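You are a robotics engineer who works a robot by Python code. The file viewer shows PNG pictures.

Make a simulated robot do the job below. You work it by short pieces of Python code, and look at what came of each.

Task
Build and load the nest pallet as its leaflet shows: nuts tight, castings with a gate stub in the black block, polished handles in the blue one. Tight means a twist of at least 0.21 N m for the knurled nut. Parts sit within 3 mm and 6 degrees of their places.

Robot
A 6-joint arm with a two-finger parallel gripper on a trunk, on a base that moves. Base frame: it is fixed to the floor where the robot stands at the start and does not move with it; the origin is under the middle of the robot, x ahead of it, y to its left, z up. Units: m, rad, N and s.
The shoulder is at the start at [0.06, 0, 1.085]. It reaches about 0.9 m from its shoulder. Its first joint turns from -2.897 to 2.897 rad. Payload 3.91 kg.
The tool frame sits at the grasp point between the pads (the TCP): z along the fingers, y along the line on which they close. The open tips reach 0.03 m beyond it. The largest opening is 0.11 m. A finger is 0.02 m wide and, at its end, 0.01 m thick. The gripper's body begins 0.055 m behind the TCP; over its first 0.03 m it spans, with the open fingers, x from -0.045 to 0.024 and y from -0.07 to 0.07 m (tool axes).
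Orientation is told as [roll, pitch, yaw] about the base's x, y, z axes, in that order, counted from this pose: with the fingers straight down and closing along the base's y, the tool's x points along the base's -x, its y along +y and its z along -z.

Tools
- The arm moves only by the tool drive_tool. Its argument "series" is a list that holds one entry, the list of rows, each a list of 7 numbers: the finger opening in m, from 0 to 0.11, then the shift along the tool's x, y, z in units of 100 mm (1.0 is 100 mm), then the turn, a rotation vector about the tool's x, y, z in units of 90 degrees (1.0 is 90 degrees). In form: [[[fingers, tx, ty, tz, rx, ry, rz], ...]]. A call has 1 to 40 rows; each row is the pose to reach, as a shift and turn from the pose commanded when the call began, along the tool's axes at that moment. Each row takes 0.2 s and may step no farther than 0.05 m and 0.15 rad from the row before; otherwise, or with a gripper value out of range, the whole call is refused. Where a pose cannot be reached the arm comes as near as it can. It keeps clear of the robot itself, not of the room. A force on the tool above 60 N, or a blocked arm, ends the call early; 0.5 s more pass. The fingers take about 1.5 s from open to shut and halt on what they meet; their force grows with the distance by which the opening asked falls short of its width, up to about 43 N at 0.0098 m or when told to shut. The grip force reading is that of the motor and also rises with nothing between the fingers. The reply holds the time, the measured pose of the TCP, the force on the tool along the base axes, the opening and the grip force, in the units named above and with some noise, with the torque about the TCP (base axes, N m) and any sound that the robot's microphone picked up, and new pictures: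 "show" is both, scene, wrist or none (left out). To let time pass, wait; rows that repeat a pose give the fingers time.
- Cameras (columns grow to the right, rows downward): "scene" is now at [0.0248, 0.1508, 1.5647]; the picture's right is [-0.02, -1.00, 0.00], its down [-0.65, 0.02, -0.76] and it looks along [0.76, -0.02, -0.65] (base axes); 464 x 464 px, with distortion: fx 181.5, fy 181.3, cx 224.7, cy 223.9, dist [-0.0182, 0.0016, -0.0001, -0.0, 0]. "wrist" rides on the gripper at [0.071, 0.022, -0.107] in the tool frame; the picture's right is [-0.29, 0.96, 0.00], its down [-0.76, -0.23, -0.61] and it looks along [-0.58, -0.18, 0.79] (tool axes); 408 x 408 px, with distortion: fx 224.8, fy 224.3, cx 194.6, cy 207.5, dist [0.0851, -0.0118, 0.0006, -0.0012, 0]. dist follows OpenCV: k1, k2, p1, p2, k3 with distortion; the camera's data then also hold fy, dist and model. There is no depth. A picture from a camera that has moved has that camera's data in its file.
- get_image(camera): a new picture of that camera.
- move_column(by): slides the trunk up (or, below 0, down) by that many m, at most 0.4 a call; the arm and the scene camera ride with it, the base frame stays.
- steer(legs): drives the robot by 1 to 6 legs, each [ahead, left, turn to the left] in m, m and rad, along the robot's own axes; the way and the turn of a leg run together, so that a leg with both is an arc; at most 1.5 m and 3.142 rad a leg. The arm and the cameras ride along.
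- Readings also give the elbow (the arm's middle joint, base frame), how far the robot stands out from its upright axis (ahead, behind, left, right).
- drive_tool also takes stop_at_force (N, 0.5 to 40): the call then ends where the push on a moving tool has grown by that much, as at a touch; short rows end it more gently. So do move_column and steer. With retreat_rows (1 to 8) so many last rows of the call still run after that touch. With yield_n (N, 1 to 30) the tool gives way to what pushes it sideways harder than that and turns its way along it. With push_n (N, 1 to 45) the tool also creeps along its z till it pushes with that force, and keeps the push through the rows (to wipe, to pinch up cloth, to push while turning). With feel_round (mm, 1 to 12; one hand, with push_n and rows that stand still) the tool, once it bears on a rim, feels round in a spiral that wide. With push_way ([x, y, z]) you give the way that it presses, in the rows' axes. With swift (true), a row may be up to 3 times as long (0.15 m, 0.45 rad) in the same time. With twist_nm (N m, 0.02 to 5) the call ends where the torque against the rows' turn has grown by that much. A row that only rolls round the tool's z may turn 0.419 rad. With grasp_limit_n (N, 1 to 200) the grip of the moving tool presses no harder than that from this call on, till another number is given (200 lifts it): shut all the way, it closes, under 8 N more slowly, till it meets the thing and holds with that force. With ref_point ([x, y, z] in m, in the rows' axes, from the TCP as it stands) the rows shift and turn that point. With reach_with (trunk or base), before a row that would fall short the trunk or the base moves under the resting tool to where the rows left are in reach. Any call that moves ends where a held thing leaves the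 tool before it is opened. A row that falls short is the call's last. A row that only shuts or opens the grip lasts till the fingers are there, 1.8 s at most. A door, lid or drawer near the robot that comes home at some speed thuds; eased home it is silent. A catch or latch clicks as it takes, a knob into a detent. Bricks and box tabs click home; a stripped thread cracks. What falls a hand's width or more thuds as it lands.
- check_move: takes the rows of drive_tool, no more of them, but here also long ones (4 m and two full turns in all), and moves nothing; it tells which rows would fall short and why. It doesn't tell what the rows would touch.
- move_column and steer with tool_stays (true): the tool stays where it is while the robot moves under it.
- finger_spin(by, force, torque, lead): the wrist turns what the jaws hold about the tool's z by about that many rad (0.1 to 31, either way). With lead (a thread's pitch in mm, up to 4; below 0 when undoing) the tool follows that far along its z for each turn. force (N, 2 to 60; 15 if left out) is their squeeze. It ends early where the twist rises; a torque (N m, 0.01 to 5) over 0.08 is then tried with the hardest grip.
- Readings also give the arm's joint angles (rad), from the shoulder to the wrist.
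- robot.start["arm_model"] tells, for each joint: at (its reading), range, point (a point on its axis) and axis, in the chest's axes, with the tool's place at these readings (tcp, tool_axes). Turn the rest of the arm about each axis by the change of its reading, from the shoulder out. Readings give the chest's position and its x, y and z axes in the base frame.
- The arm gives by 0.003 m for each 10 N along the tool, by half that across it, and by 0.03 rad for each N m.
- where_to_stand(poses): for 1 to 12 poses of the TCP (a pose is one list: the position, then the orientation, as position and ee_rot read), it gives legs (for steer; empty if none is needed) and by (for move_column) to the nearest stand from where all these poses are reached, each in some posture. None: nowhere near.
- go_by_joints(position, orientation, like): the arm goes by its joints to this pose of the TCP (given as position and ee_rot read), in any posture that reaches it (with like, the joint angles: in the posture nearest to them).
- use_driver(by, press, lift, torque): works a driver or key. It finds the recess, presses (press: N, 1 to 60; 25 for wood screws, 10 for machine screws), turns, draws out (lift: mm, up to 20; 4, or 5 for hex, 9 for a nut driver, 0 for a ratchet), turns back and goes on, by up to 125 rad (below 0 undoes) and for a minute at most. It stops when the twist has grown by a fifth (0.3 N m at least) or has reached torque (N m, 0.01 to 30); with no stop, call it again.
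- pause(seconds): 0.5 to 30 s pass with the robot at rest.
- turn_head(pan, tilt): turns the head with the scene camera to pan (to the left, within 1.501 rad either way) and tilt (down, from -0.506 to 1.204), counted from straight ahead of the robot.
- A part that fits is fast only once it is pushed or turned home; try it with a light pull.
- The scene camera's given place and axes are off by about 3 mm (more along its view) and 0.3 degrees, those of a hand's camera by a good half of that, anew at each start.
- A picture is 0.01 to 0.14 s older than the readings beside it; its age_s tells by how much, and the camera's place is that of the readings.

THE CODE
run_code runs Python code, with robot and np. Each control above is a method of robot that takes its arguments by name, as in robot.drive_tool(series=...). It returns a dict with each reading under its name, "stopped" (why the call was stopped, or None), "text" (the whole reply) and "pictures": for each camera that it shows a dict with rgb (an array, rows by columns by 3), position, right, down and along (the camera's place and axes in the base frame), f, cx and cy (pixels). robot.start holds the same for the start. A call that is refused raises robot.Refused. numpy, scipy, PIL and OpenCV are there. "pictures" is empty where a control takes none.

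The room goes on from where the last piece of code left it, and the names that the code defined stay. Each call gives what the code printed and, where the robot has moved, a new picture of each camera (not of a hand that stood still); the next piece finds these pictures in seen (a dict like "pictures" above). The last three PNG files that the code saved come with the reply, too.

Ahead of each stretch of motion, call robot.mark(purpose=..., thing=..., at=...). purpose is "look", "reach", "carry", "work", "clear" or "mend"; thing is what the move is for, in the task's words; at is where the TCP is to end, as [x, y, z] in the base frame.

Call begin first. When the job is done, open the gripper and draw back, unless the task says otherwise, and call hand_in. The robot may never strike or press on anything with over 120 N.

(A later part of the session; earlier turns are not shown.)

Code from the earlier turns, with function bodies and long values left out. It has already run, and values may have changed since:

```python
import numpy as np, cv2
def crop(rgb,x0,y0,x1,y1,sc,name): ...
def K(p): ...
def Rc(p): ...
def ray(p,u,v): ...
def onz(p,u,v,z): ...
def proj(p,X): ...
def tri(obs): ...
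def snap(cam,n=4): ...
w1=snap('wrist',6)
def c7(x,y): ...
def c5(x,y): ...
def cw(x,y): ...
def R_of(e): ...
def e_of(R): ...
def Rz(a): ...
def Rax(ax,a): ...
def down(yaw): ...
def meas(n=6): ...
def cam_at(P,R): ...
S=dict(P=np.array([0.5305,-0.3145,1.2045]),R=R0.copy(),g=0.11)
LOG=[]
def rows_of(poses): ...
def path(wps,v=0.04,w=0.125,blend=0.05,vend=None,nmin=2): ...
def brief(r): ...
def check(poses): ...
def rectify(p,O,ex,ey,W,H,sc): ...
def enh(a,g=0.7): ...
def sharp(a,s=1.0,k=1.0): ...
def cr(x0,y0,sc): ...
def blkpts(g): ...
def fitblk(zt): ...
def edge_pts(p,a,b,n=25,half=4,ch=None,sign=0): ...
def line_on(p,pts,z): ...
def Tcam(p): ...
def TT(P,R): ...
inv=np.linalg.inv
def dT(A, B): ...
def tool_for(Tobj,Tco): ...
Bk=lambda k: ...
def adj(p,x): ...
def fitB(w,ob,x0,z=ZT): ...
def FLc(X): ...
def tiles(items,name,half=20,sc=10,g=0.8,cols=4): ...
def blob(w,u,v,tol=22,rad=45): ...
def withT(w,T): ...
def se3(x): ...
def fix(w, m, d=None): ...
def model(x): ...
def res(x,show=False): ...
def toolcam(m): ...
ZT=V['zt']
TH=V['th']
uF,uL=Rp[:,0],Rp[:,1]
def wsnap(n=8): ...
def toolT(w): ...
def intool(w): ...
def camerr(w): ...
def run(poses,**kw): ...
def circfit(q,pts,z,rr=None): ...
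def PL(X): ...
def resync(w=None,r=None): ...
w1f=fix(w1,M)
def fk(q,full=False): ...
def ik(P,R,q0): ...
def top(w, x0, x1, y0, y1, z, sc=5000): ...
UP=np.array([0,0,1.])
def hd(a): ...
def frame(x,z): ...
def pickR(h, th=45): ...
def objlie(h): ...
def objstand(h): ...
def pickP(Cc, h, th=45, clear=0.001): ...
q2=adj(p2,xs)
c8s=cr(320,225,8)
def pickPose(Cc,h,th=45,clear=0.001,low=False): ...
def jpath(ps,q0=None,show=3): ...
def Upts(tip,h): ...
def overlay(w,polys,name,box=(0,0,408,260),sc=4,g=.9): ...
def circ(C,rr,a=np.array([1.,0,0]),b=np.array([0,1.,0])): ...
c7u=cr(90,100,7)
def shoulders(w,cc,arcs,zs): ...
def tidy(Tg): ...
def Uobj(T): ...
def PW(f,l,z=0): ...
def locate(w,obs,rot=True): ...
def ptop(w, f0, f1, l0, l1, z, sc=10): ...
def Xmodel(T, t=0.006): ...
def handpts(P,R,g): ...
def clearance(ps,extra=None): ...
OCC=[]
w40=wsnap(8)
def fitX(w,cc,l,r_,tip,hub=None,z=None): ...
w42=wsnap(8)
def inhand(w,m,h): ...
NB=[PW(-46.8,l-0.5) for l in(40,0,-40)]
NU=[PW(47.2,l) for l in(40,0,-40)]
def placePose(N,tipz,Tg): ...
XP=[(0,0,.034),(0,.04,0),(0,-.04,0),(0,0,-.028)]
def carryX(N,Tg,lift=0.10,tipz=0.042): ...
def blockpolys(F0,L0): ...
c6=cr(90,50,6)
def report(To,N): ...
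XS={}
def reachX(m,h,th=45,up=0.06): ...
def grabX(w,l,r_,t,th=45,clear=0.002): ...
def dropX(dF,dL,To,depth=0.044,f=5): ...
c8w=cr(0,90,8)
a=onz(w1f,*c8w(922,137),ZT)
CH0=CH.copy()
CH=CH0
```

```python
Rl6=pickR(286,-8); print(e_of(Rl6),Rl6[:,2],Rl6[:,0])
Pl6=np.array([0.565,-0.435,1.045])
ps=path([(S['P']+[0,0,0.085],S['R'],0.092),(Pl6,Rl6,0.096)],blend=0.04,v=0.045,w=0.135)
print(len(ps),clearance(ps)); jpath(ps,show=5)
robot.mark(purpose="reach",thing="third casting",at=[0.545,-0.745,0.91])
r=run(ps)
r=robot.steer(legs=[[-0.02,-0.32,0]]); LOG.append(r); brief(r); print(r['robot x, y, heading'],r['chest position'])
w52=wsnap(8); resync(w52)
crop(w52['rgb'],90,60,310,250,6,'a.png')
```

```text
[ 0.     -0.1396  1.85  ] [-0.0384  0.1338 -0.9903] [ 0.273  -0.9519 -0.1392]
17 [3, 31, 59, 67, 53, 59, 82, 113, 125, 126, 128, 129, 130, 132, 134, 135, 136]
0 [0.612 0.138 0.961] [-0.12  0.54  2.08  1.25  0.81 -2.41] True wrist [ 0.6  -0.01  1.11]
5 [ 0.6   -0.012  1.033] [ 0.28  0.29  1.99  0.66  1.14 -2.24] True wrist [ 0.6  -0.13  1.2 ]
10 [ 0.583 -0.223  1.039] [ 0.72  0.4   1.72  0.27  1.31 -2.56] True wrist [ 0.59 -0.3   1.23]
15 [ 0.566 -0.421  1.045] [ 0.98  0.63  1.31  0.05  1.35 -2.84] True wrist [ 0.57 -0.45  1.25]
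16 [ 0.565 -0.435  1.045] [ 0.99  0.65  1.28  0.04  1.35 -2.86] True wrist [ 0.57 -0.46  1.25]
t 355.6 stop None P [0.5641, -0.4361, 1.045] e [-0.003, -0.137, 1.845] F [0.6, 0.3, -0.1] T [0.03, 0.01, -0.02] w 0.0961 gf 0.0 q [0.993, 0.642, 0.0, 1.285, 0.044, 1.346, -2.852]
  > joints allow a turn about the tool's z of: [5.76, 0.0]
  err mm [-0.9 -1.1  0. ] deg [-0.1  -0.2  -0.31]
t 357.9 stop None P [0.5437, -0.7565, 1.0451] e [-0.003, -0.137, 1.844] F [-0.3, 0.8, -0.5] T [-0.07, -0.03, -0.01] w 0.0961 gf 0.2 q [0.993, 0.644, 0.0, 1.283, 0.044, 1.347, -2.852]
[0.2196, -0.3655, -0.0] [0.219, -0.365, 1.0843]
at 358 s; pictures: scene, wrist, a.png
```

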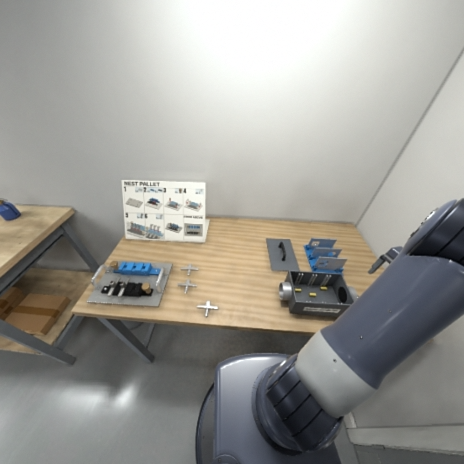

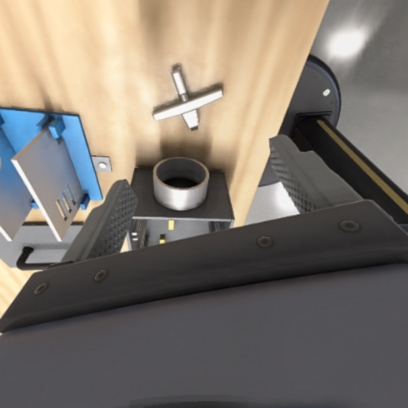

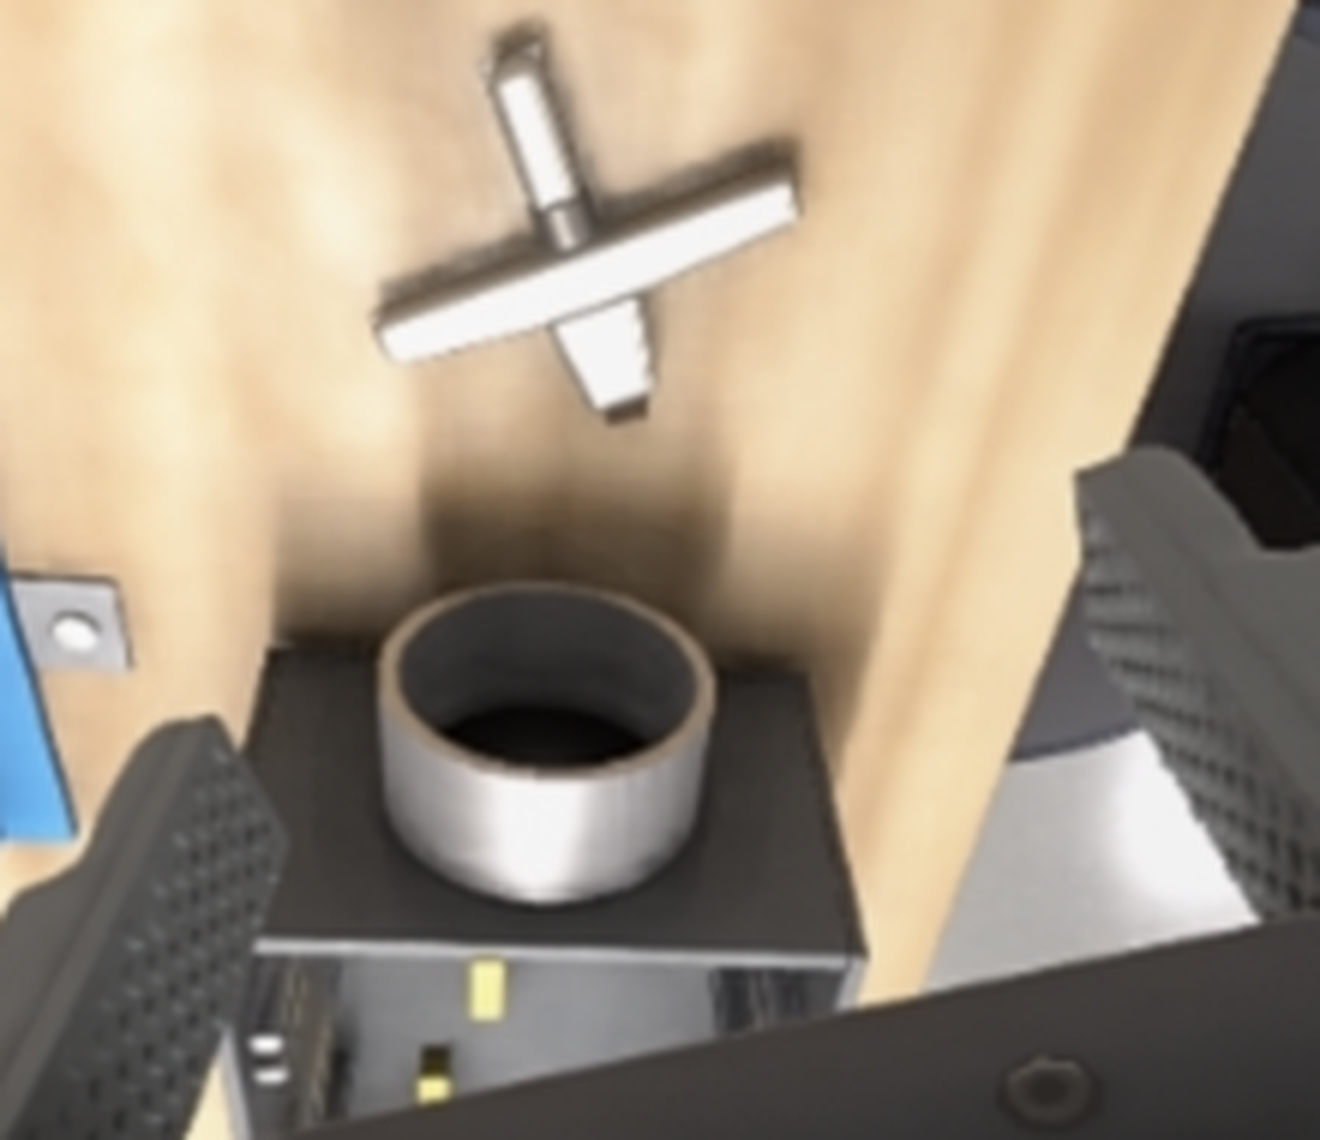

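```python
c6c=cr(90,60,6)
m6,h6=fitX(w52,c6c,(385,345),(798,197),(515,68)); h6%=360
a=onz(w52,*c6c(268,648),ZT); b=onz(w52,*c6c(808,675),ZT); print('wall foot',a,b)
for hh in(.085,.09,.095): print(hh,proj(w52,b+[0,0,hh]),c6c(866,950))
wn=np.cross(UP,b-a); wn/=np.linalg.norm(wn); wn*=np.sign(-wn[1])
def onplane(w,u,v,X0,nn): d=ray(w,u,v); o_=np.array(w['position']); return o_+d*((X0-o_)@nn)/(d@nn)
tp=onplane(w52,*c6c(545,903),a,wn); print('pipe top at wall',tp)
e=onz(w52,*c6c(545,780),tp[2]); print('pipe top end',e,'from bar',(e-m6)@-hd(h6),'wall from bar',(tp-m6)@-hd(h6))
CH=np.array(LOG[-1]['chest position'])
for lean in(0,-8,-12):
    R=pickR(h6,lean); P=np.array([m6[0],m6[1],ZT+.003])-R@[0,0,.03]+[0,0,abs(np.sin(np.radians(lean)))*.01]
    q,ok=ik(P,R,LOG[-1]['joint angles']); cnr=[P+R@[-.045,y,-.055] for y in(-.055,0,.055)]; print(lean,P,q.round(3),ok,np.array(cnr).round(3))
    check([(P,R,.09)])
```

```text
cross [ 0.5481 -0.7484  0.8851] heading -72.94 bar 0.0785 tip along/side 0.0329 0.0003
wall foot [ 0.6246 -0.6631  0.8776] [ 0.4984 -0.65    0.8776]
0.085 [[233.7983 215.1012]] (233.91666666666666, 217.91666666666666)
0.09 [[234.5049 218.246 ]] (233.91666666666666, 217.91666666666666)
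0.095 [[235.2324 221.4785]] (233.91666666666666, 217.91666666666666)
pipe top at wall [ 0.5609 -0.6565  0.9572]
pipe top end [ 0.559  -0.688   0.9572] from bar 0.054625761267119655 wall from bar 0.08415234106017415
0 [ 0.5481 -0.7484  0.9106] [ 0.959  0.791  0.     1.508 -0.     0.842 -2.827] True [[ 0.588 -0.689  0.966]
 [ 0.535 -0.705  0.966]
 [ 0.482 -0.722  0.966]]
every row is in reach
-8 [ 0.5494 -0.7524  0.9117] [ 0.979  0.853  0.     1.385  0.047  1.037 -2.874] True [[ 0.591 -0.701  0.972]
 [ 0.539 -0.717  0.972]
 [ 0.486 -0.733  0.972]]
every row is in reach
-12 [ 0.55   -0.7544  0.9121] [ 0.988  0.889  0.     1.322  0.065  1.133 -2.89 ] True [[ 0.593 -0.707  0.975]
 [ 0.54  -0.723  0.975]
 [ 0.488 -0.739  0.975]]
every row is in reach
at 358 s; pictures: scene, wrist
```

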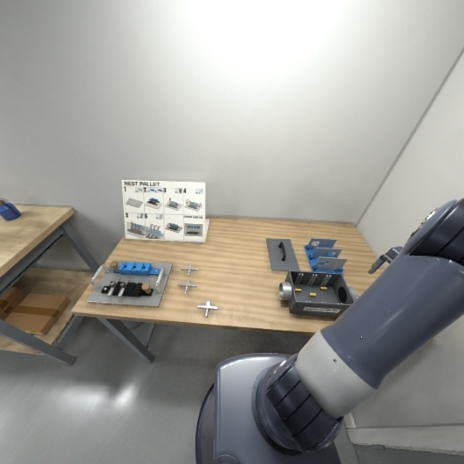

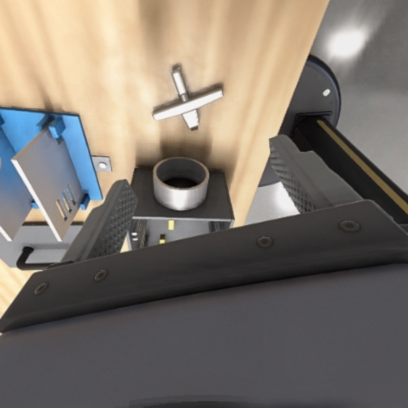

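```python
R=pickR(h6,-8); P=np.array([m6[0],m6[1],ZT+.003])-R@[0,0,.03]+[0,0,.0014]
r=run(path([(P+[0,0,0.04],R,0.094),(P,R,0.092)],v=0.035,blend=0.03))
w53=wsnap(6); camerr(w53); T=toolT(w53); print('corner z',(T@[.01,.045,.03,1])[2],(T@[.01,-.045,.03,1])[2])
overlay(w53,[Xmodel(TT(m6,objlie(h6)),.004)],'b.png',box=(90,70,310,220),sc=6)
```

```text
t 359.8 stop None P [0.5485, -0.7523, 0.9111] e [0.005, -0.14, 1.873] F [1.2, -0.3, 0.4] T [-0.01, 0.0, 0.0] w 0.092 gf 0.1 q [0.976, 0.85, 0.0, 1.389, 0.042, 1.037, -2.873]
  > joints allow a turn about the tool's z of: [5.76, 0.0]
  err mm [-0.9  0.1 -0.6] deg [-0.06  0.28  0.3 ]
  cam-derived tool vs cmd (array([-0.28, -0.08,  0.42]), array([-0.02,  0.18,  0.24]))
corner z 0.8811974445140819 0.8809196919318857
at 360 s; pictures: scene, wrist, b.png
```

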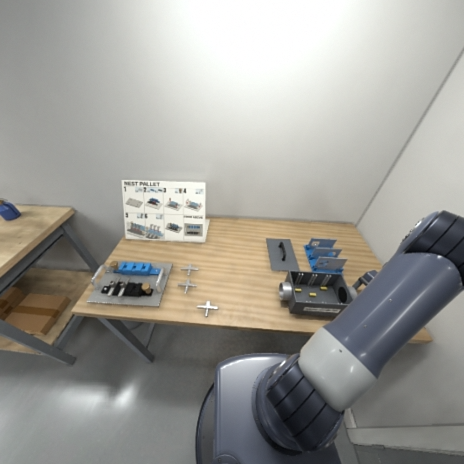

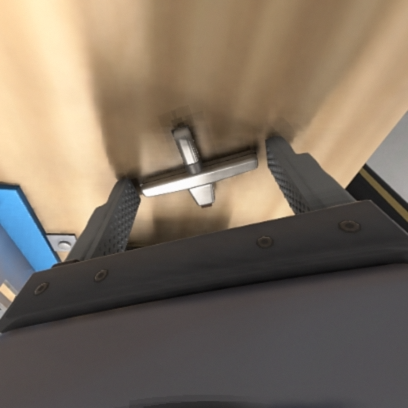

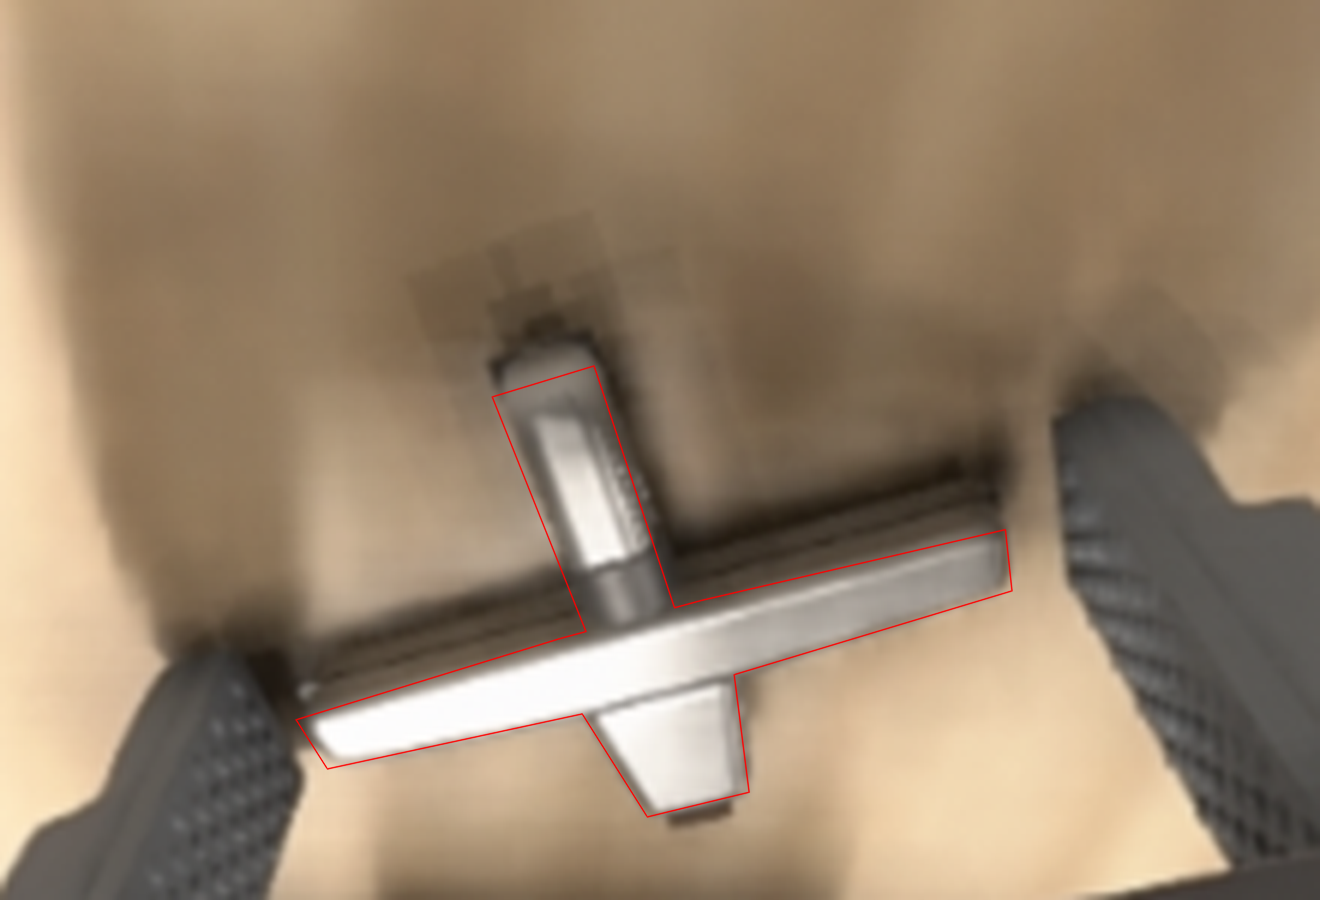

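```python
r=run([(S['P'],S['R'],0.0)])
w54=wsnap(6); T54=TT(np.array(r['position']),R_of(r['ee_rot']))
Tg6=inv(TT((toolT(w54)[:3,3]+T54[:3,3])/2,S['R']))@TT(m6,objlie(h6)); Tg6[1,3]=0; print(Tg6.round(4))
robot.mark(purpose="carry",thing="third casting",at=[0.66,-0.27,0.912])
r=run(path([(S['P']+[0,0,0.13],S['R'],0)],v=0.04))
assert r['grip_width']>0.07 and not r['stopped']
r=robot.steer(legs=[[0.03,0.32,0]]); LOG.append(r); brief(r); print(r['robot x, y, heading'],r['chest position'])
w55=wsnap(6); resync(w55); CH=np.array(r['chest position'])
```

```text
t 360.8 stop None P [0.5481, -0.7526, 0.9115] e [0.007, -0.141, 1.871] F [0.0, -0.3, 1.0] T [-0.01, -0.04, -0.01] w 0.0794 gf 42.7 q [0.976, 0.85, 0.0, 1.388, 0.042, 1.04, -2.873]
  > mean force: [-0.42, -0.09, 0.82]
  > joints allow a turn about the tool's z of: [5.76, 0.0]
  err mm [-1.3 -0.2 -0.2] deg [-0.04  0.4   0.2 ]
[[-0.1392 -0.      0.9903 -0.0004]
 [-0.      1.      0.      0.    ]
 [-0.9903 -0.     -0.1392  0.0272]
 [ 0.      0.      0.      1.    ]]
t 362.5 stop None P [0.5491, -0.7517, 1.0412] e [0.007, -0.141, 1.871] F [-0.9, -0.2, -1.2] T [0.01, -0.02, -0.02] w 0.0794 gf 42.5 q [0.976, 0.649, 0.0, 1.286, 0.037, 1.342, -2.859]
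  > joints allow a turn about the tool's z of: [5.76, 0.0]
  err mm [-0.3  0.7 -0.5] deg [-0.04  0.4   0.2 ]
t 364.7 stop None P [0.5788, -0.4316, 1.0418] e [0.007, -0.141, 1.871] F [0.1, 0.3, -1.7] T [-0.01, 0.0, -0.03] w 0.0794 gf 43.0 q [0.976, 0.649, 0.0, 1.288, 0.037, 1.342, -2.859]
[0.2516, -0.045, -0.005] [0.2487, -0.044, 1.0842]
at 365 s; pictures: scene, wrist
```

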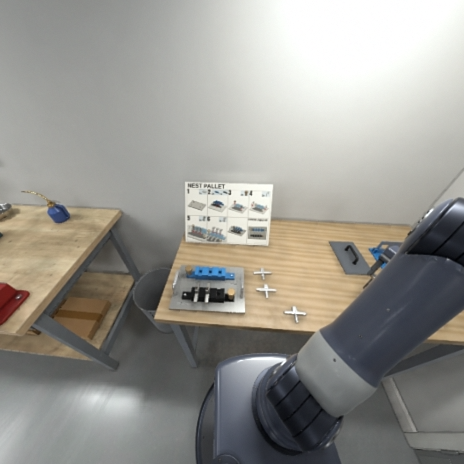

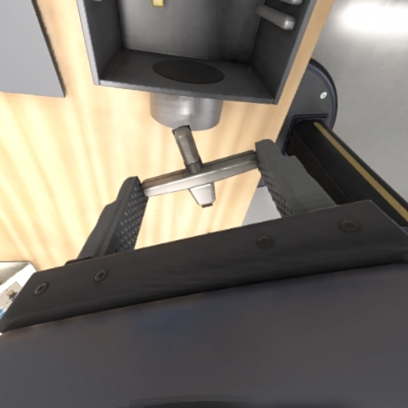

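```python
m6=np.array([0.665,-0.235,ZT+.0075]); h6=TH+180
T=TT(m6,objlie(h6))@inv(Tg6); P,R=T[:3,3],T[:3,:3]
robot.mark(purpose="carry",thing="third casting",at=P.tolist())
r=run(path([(P+[0,-0.01,0.07],R,0),(P+[0,0,0.005],R,0)],blend=0.05))
r=run([(P+[0,0,d],R,0) for d in(.003,.001,-.001,-.003)],stop_at_force=3)
```

```text
t 366.9 stop None P [0.6655, -0.2383, 0.9161] e [-0.001, -0.139, 1.491] F [0.3, 0.4, -1.8] T [-0.03, 0.0, -0.01] w 0.0794 gf 42.9 q [0.559, 0.689, 0.0, 1.696, 0.166, 0.827, -2.169]
  > joints allow a turn about the tool's z of: [5.061, -0.698]
  err mm [ 0.8  0.9 -0.9] deg [-0.04 -0.05 -0.01]
t 368.3 stop stopped in row 4: the force on the tool changed by as much as was asked; the commanded pose now lies on the row's line, as far along as the tool got P [0.6637, -0.2386, 0.9137] e [-0.001, -0.135, 1.494] F [1.1, 0.9, -0.5] T [-0.01, -0.02, 0.02] w 0.0794 gf 42.6 q [0.56, 0.696, 0.0, 1.7, 0.168, 0.817, -2.175]
  > joints allow a turn about the tool's z of: [5.061, -0.698]
  > stopped in row 4: the force on the tool changed by as much as was asked; the commanded pose now lies on the row's line, as far along as the tool got
  err mm [-1.   0.6  0. ] deg [-0.27 -0.04  0.17]
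at 368 s; pictures: scene, wrist
```

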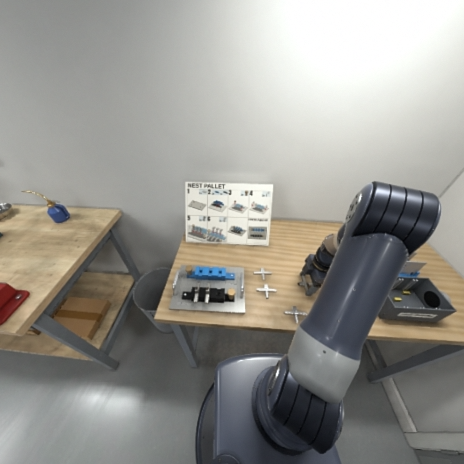

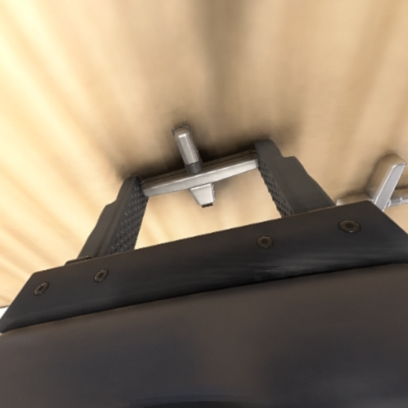

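```python
r=run([(S['P']-[0,0,0.0005],S['R'],0.092)])
robot.mark(purpose="reach",thing="third casting",at=pickPose(m6,h6,47,0.003)[0].tolist())
ps=[]; ts=[.06,.17,.30,.44,.58,.72,.85,.95,1.0]
for t in ts:
    th=-8+55*t; R=pickR(h6,th); xo=-0.01*max(0,th)/47; P=np.array([m6[0],m6[1],0])-R@[xo,0,.03]
    low=min((P+R@[x_,0,.03])[2] for x_ in(-.01,.01)); P[2]+=ZT+0.003+0.004*min(1,4*(1-t))-low; ps.append((P,R,0.092))
print(clearance(ps)); jpath(ps,show=4)
r=run(ps)
w56=wsnap(8); camerr(w56); T=toolT(w56); print('corner z',(T@[-.01,.045,.03,1])[2],(T@[-.01,-.045,.03,1])[2])
overlay(w56,[Xmodel(TT(m6,objlie(h6)),.004)],'a.png',box=(90,100,310,250),sc=7)
```

```text
t 368.8 stop None P [0.6647, -0.2386, 0.9132] e [-0.001, -0.135, 1.494] F [0.7, 0.1, -0.4] T [0.01, 0.0, 0.02] w 0.0921 gf 0.0 q [0.56, 0.698, 0.0, 1.698, 0.166, 0.817, -2.173]
  > joints allow a turn about the tool's z of: [5.061, -0.698]
  err mm [0.  0.6 0. ] deg [-0.27 -0.04  0.17]
[6, 6, 6, 6, 6, 6, 5, 3, 2]
0 [ 0.665 -0.237  0.915] [ 0.53  0.68  1.71  0.1   0.79 -2.1 ] True wrist [ 0.66 -0.25  1.12]
4 [ 0.666 -0.228  0.916] [ 0.27  0.66  1.84 -0.68  0.68 -1.21] True wrist [ 0.67 -0.14  1.1 ]
8 [ 0.666 -0.22   0.908] [ 0.07  0.8   1.86 -1.15  0.93 -0.62] True wrist [ 0.68 -0.07  1.05]
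t 371.1 stop None P [0.6665, -0.2191, 0.9088] e [-0.002, 0.821, 1.492] F [0.2, -0.2, 2.1] T [-0.02, 0.06, 0.06] w 0.092 gf 0.2 q [0.065, 0.801, 0.0, 1.862, -1.161, 0.925, -0.611]
  > joints allow a turn about the tool's z of: [3.491, -2.269]
  err mm [0.3 0.8 0.4] deg [-0.05 -0.07  0.14]
  cam-derived tool vs cmd (array([ 1.06,  0.35, -1.26]), array([-0.12, -0.15,  0.14]))
corner z 0.8792827008074637 0.8795400318187172
at 371 s; pictures: scene, wrist, a.png
```

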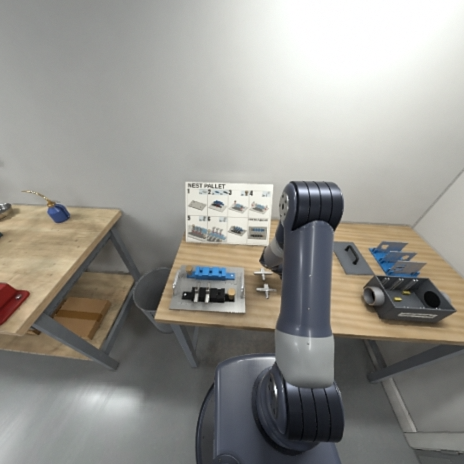

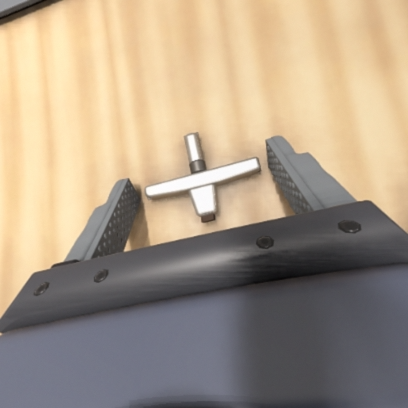

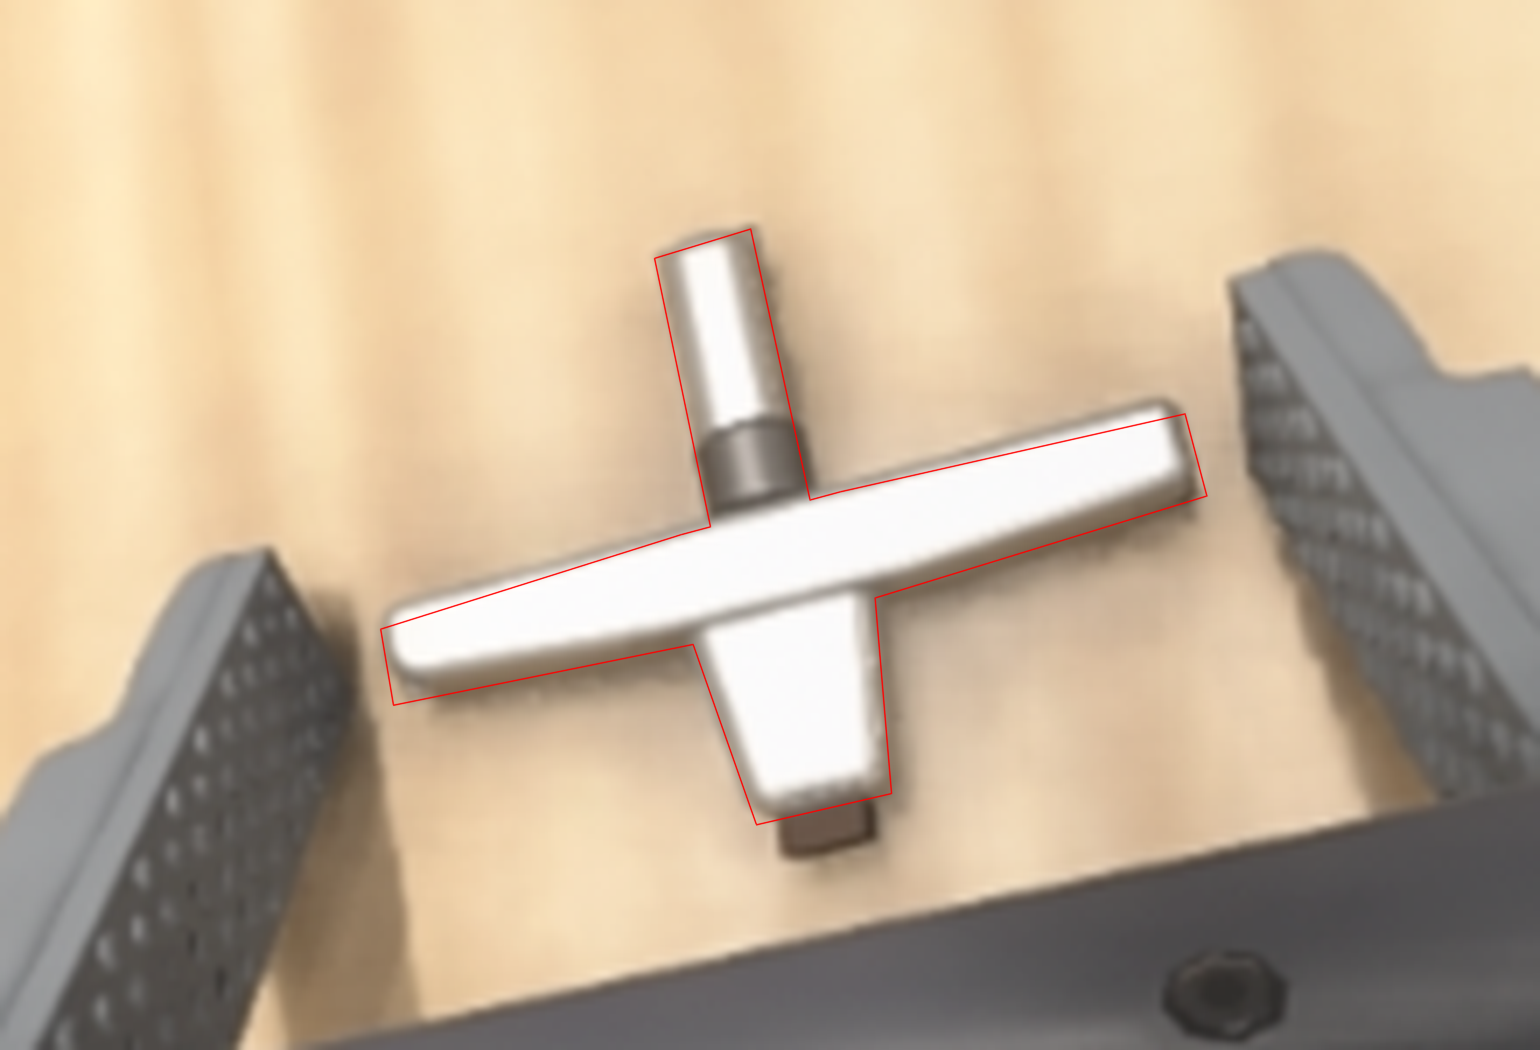

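```python
P=S['P']+0.0013*hd(h6)+[0,0,0.0004]
r=run([(P,S['R'],0.087),(P,S['R'],0.0),(P,S['R'],0.0)])
w57=wsnap(8); camerr(w57); crop(w57['rgb'],90,100,310,250,7,'a.png')
```

```text
t 372.4 stop None P [0.6662, -0.2212, 0.9079] e [0.0, 0.823, 1.492] F [0.4, 0.4, 1.5] T [-0.02, -0.08, 0.03] w 0.0792 gf 42.7 q [0.068, 0.803, 0.0, 1.862, -1.164, 0.925, -0.613]
  > mean force: [0.67, 0.55, 1.64]
  > joints allow a turn about the tool's z of: [3.491, -2.269]
  err mm [ 0.1  0.  -0.9] deg [-0.15  0.01  0.06]
  cam-derived tool vs cmd (array([ 0.23,  1.19, -1.69]), array([-0.14, -0.01,  0.08]))
at 372 s; pictures: scene, wrist, a.png
```

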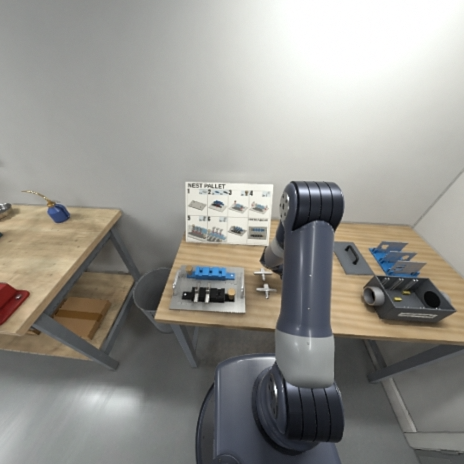

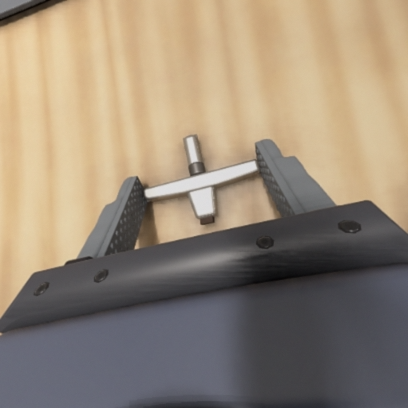

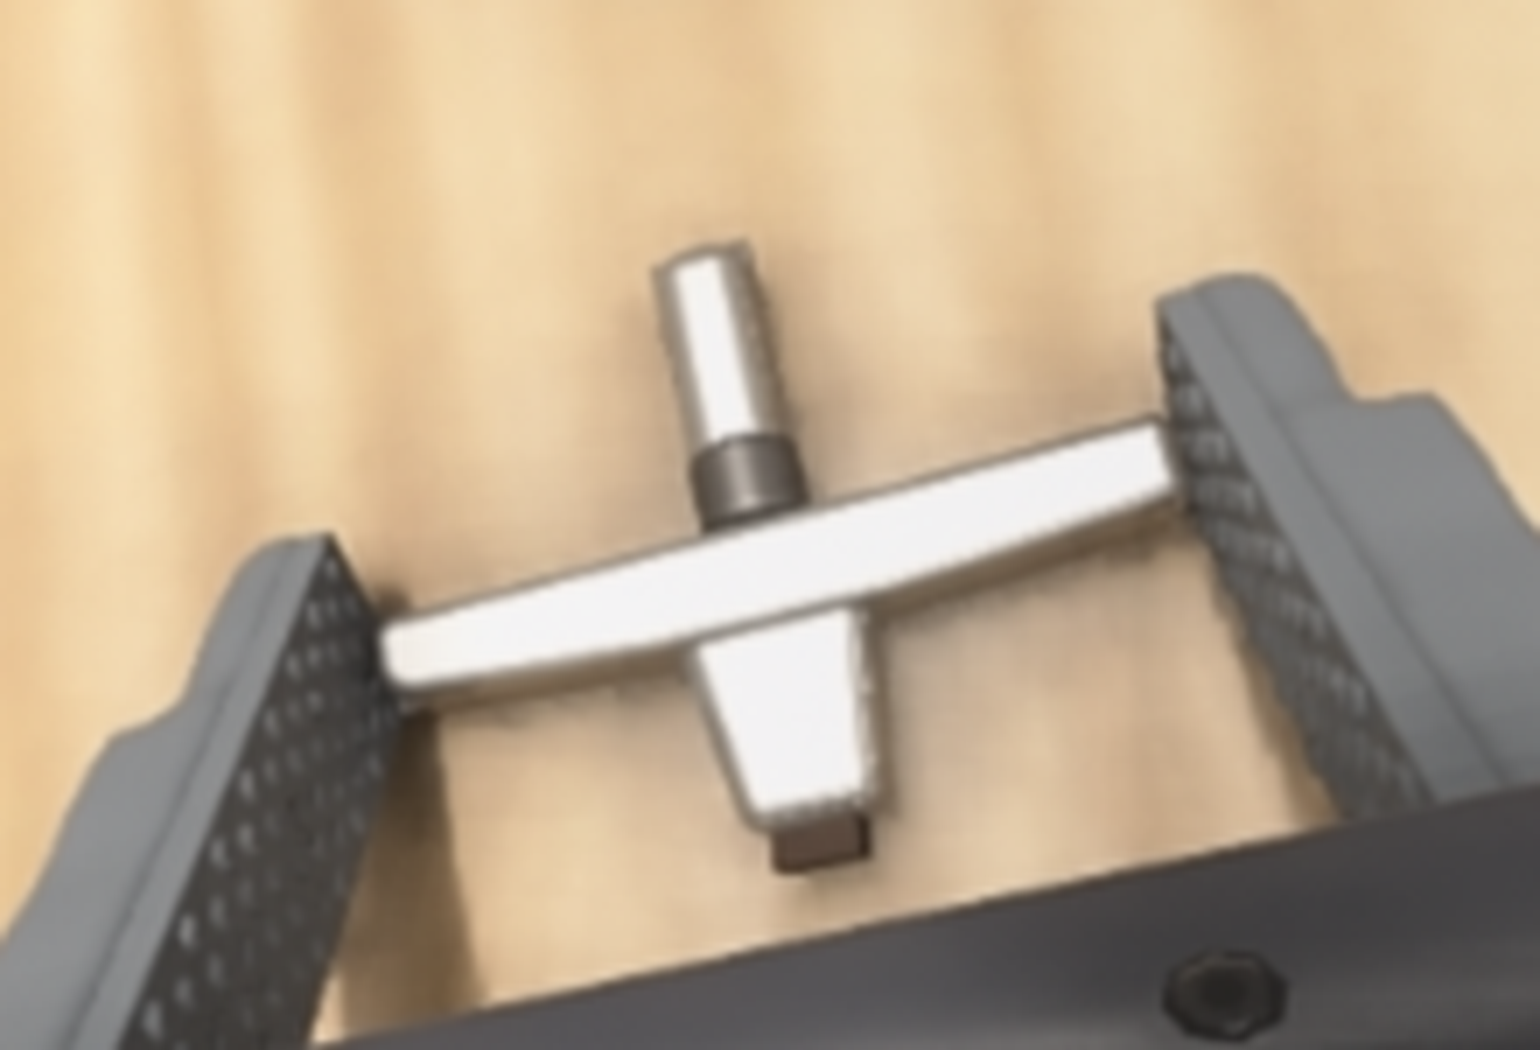

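```python
def inhand2(w,l,r_,t,bar=0.0785):
    z=ZT+.0075; m,h=fitX(w,c7u,l,r_,t,z=z)
    L=np.linalg.norm(onz(w,*c7u(*l),z+.004)-onz(w,*c7u(*r_),z+.004)); dz=(w['position'][2]-z-.004)*(1-bar/L)
    print('  depth change by bar length mm',round(dz*1000,1)); m,h=fitX(w,c7u,l,r_,t,z=z+0.6*dz)
    return inhand(w,m,h)
Tg=inhand2(w57,(382,656),(1171,453),(700,252))
S['P']=S['P']+[0,0.0004,-0.0008]
N=NB[2]+0.0004*uL
ps,Ph,Rh=carryX(N,Tg,lift=0.11)
assert min(clearance(ps,[(Tg@[*a,1])[:3] for a in XP])[1:-1])>12
robot.mark(purpose="carry",thing="third casting",at=(Ph-[0,0,0.04]).tolist())
r=run(ps)
w58=wsnap(10); camerr(w58); To=toolT(w58)@Tg; report(To,NB[2])
overlay(w58,[Xmodel(To,.005)]+blockpolys(-46.8,-0.5)+blockpolys(47.2,0),'a.png',box=(90,50,330,240),sc=6,g=.6)
crop(enh(w58['rgb'],.6),90,50,330,240,6,'b.png')
```

```text
cross [ 0.665  -0.2365  0.8851] heading -94.94 bar 0.0783 tip along/side 0.0333 -0.0003
  depth change by bar length mm -0.5
  cross [ 0.6651 -0.2366  0.8849] heading -94.94 bar 0.0784 tip along/side 0.0334 -0.0003
[[ 0.7329 -0.0049  0.6802 -0.005 ]
 [-0.0003  0.9999  0.0077 -0.    ]
 [-0.6802 -0.006   0.7329  0.0273]
 [ 0.      0.      0.      1.    ]]
17 [17, 48, 86, 109, 106, 101, 97, 94, 91, 67, 50, 22, 19, 28, 36, 17, 5]
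0 [ 0.666 -0.221  0.923] [ 0.07  0.76  1.86 -1.13  0.94 -0.67] True wrist [ 0.68 -0.07  1.06]
4 [ 0.657 -0.171  1.019] [ 0.05  0.41  1.85 -0.69  1.02 -1.12] True wrist [ 0.67 -0.06  1.19]
8 [ 0.639 -0.067  1.021] [ 0.04  0.28  1.9  -0.07  0.96 -1.49] True wrist [ 0.64 -0.06  1.23]
12 [0.621 0.036 1.023] [ 0.04  0.26  2.    0.59  0.94 -1.89] True wrist [ 0.61 -0.05  1.21]
16 [0.611 0.099 0.985] [-0.01  0.43  2.11  1.08  0.87 -2.32] True wrist [ 0.6  -0.04  1.13]
t 376.3 stop None P [0.6102, 0.1005, 0.9841] e [-0.018, -0.742, 1.502] F [0.2, 0.0, -1.4] T [-0.03, -0.01, 0.0] w 0.0791 gf 42.5 q [-0.024, 0.422, 0.0, 2.115, 1.084, 0.864, -2.323]
  > joints allow a turn about the tool's z of: [5.236, -0.698]
  err mm [-1.   2.  -0.4] deg [-0.37 -0.29 -0.04]
  cam-derived tool vs cmd (array([-0.33,  1.11, -0.14]), array([-0.28, -0.23,  0.06]))
  centre [-47.2 -39.1  75.8] tip [-47.  -39.2  41.8] nest [-46.8 -40.5   0. ] yaw err 0.06 stem lean F,L deg [ 0.25 -0.26]
at 376 s; pictures: scene, wrist, a.png, b.png
```

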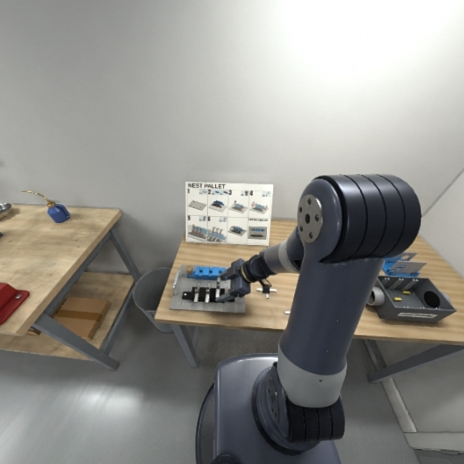

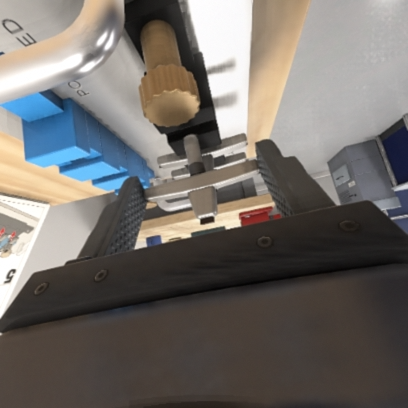

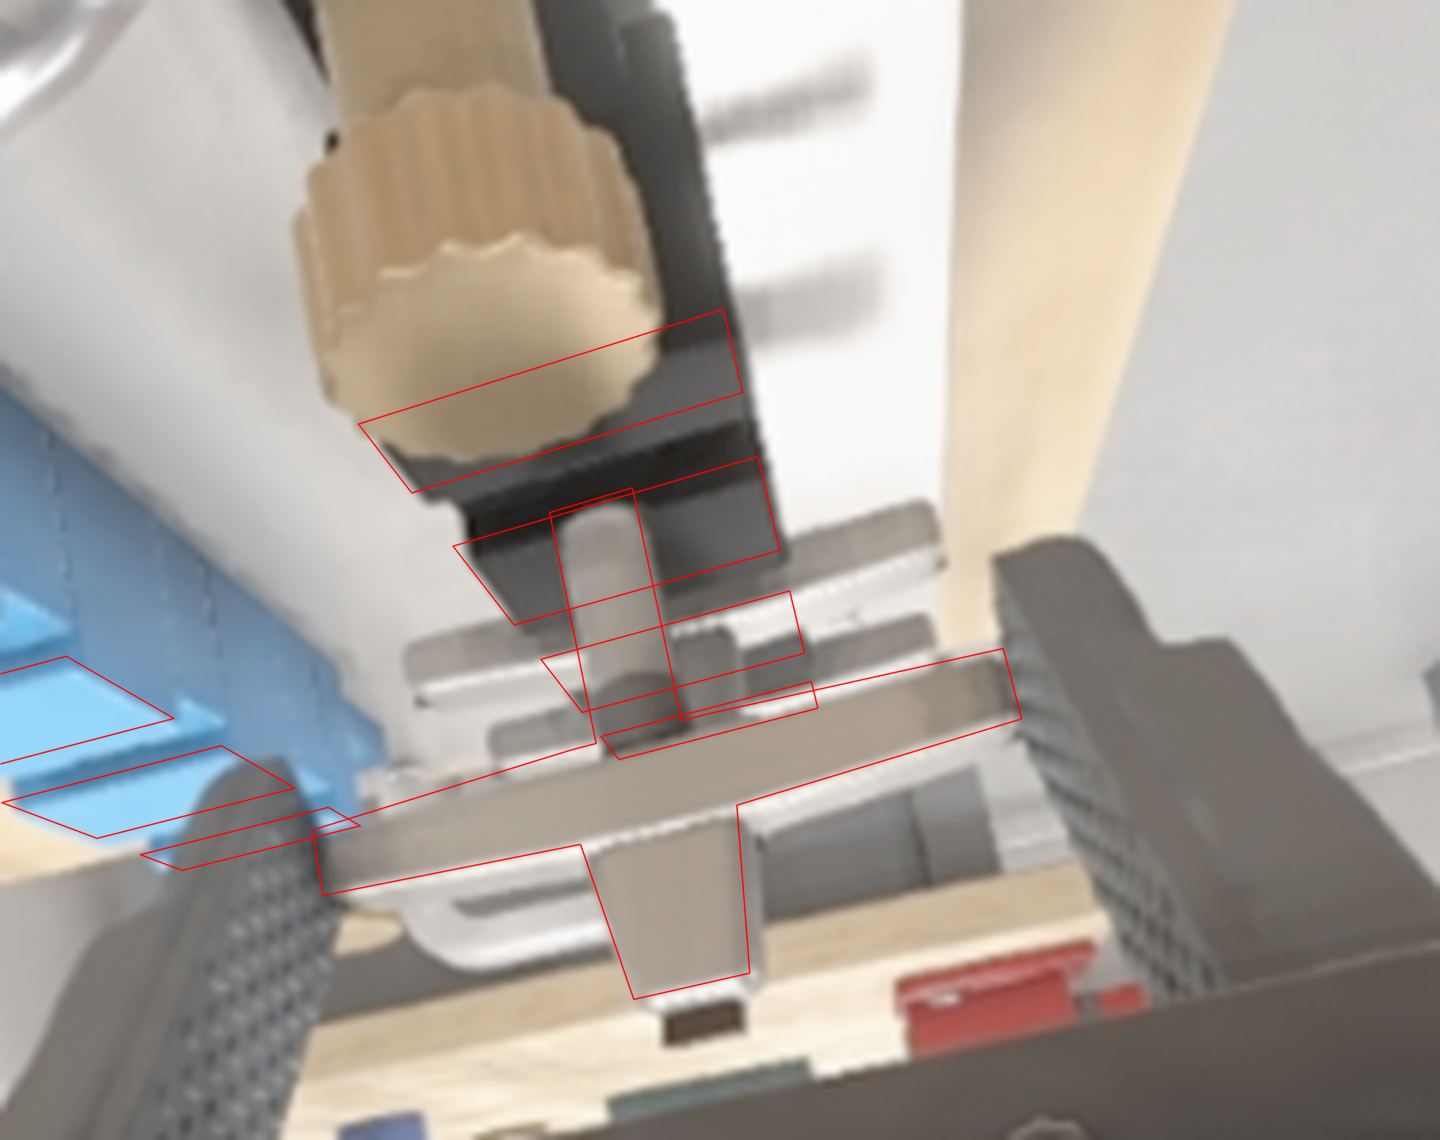

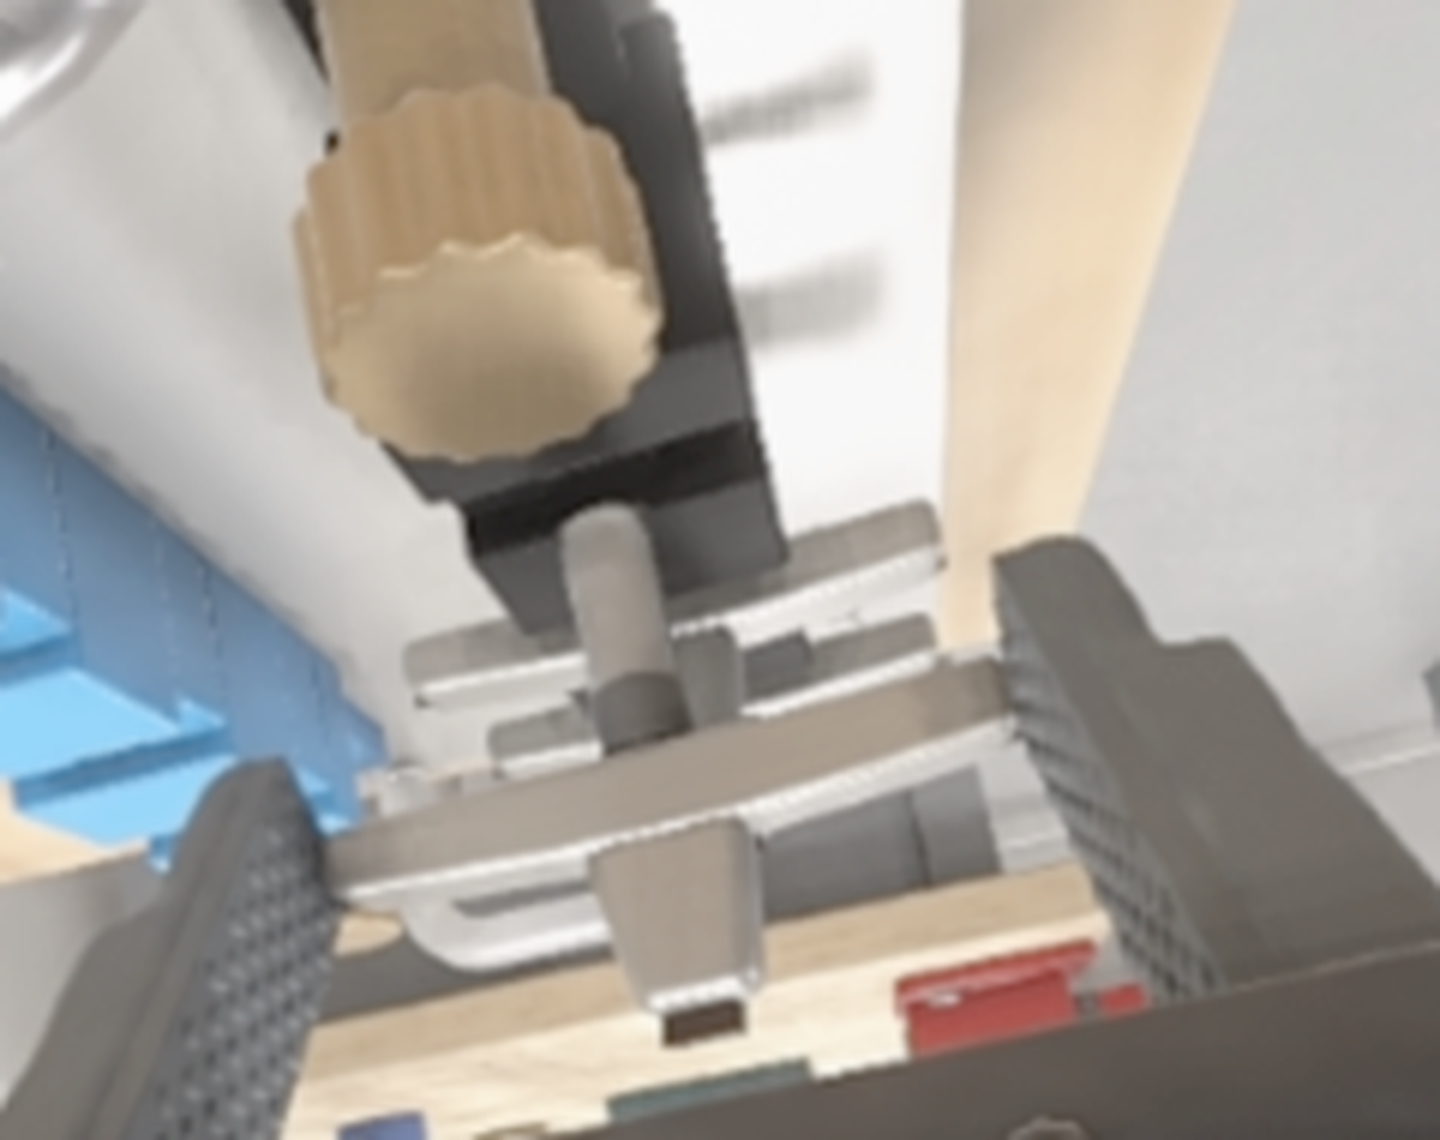

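```python
Hh=36.2; Fr=-46.8+19.6; Ff=-46.8-19.6
obs=[(PW(Fr,-48,Hh),c6(428,502)),(PW(Ff,-48,Hh),c6(750,420)),(PW(Fr,-33.2,Hh),c6(472,558)),(PW(Fr,-8,Hh),c6(523,635)),(PW(Ff,-8,Hh),c6(790,558)),(PW(27.6,-7.5,Hh),c6(175,722))]
w58l=locate(w58,obs); To=toolT(w58l)@Tg; report(To,NB[2])
print(proj(w58l,(To@[0,0,.034,1])[:3]), c6(603,505))
overlay(w58l,blockpolys(-46.8,-.5)+blockpolys(47.2,0)+[Xmodel(To,.004)],'a.png',box=(90,50,330,240),sc=6,g=.6)
print(OCC)
```

```text
  locate: shift mm [ 0.9 -2.3 -1.7] deg [ 0.04 -0.17  0.14] res px [-0.5  0.6  0.4 -1.8 -0.9  0.4  0.1 -0.1 -0.5  0.6  1.4  0.6]
  centre [-46.5 -41.3  74.3] tip [-46.2 -41.4  40.3] nest [-46.8 -40.5   0. ] yaw err 0.2 stem lean F,L deg [ 0.42 -0.2 ]
[[189.6445 136.1706]] (190.08333333333331, 133.75)
[(-46.8, 39.5, 9, 7, 65), (-46.8, 39.5, 40, 7, 43), (-46.8, -0.5, 9, 7, 65), (-46.8, -0.5, 40, 7, 43)]
at 376 s; pictures: a.png
```

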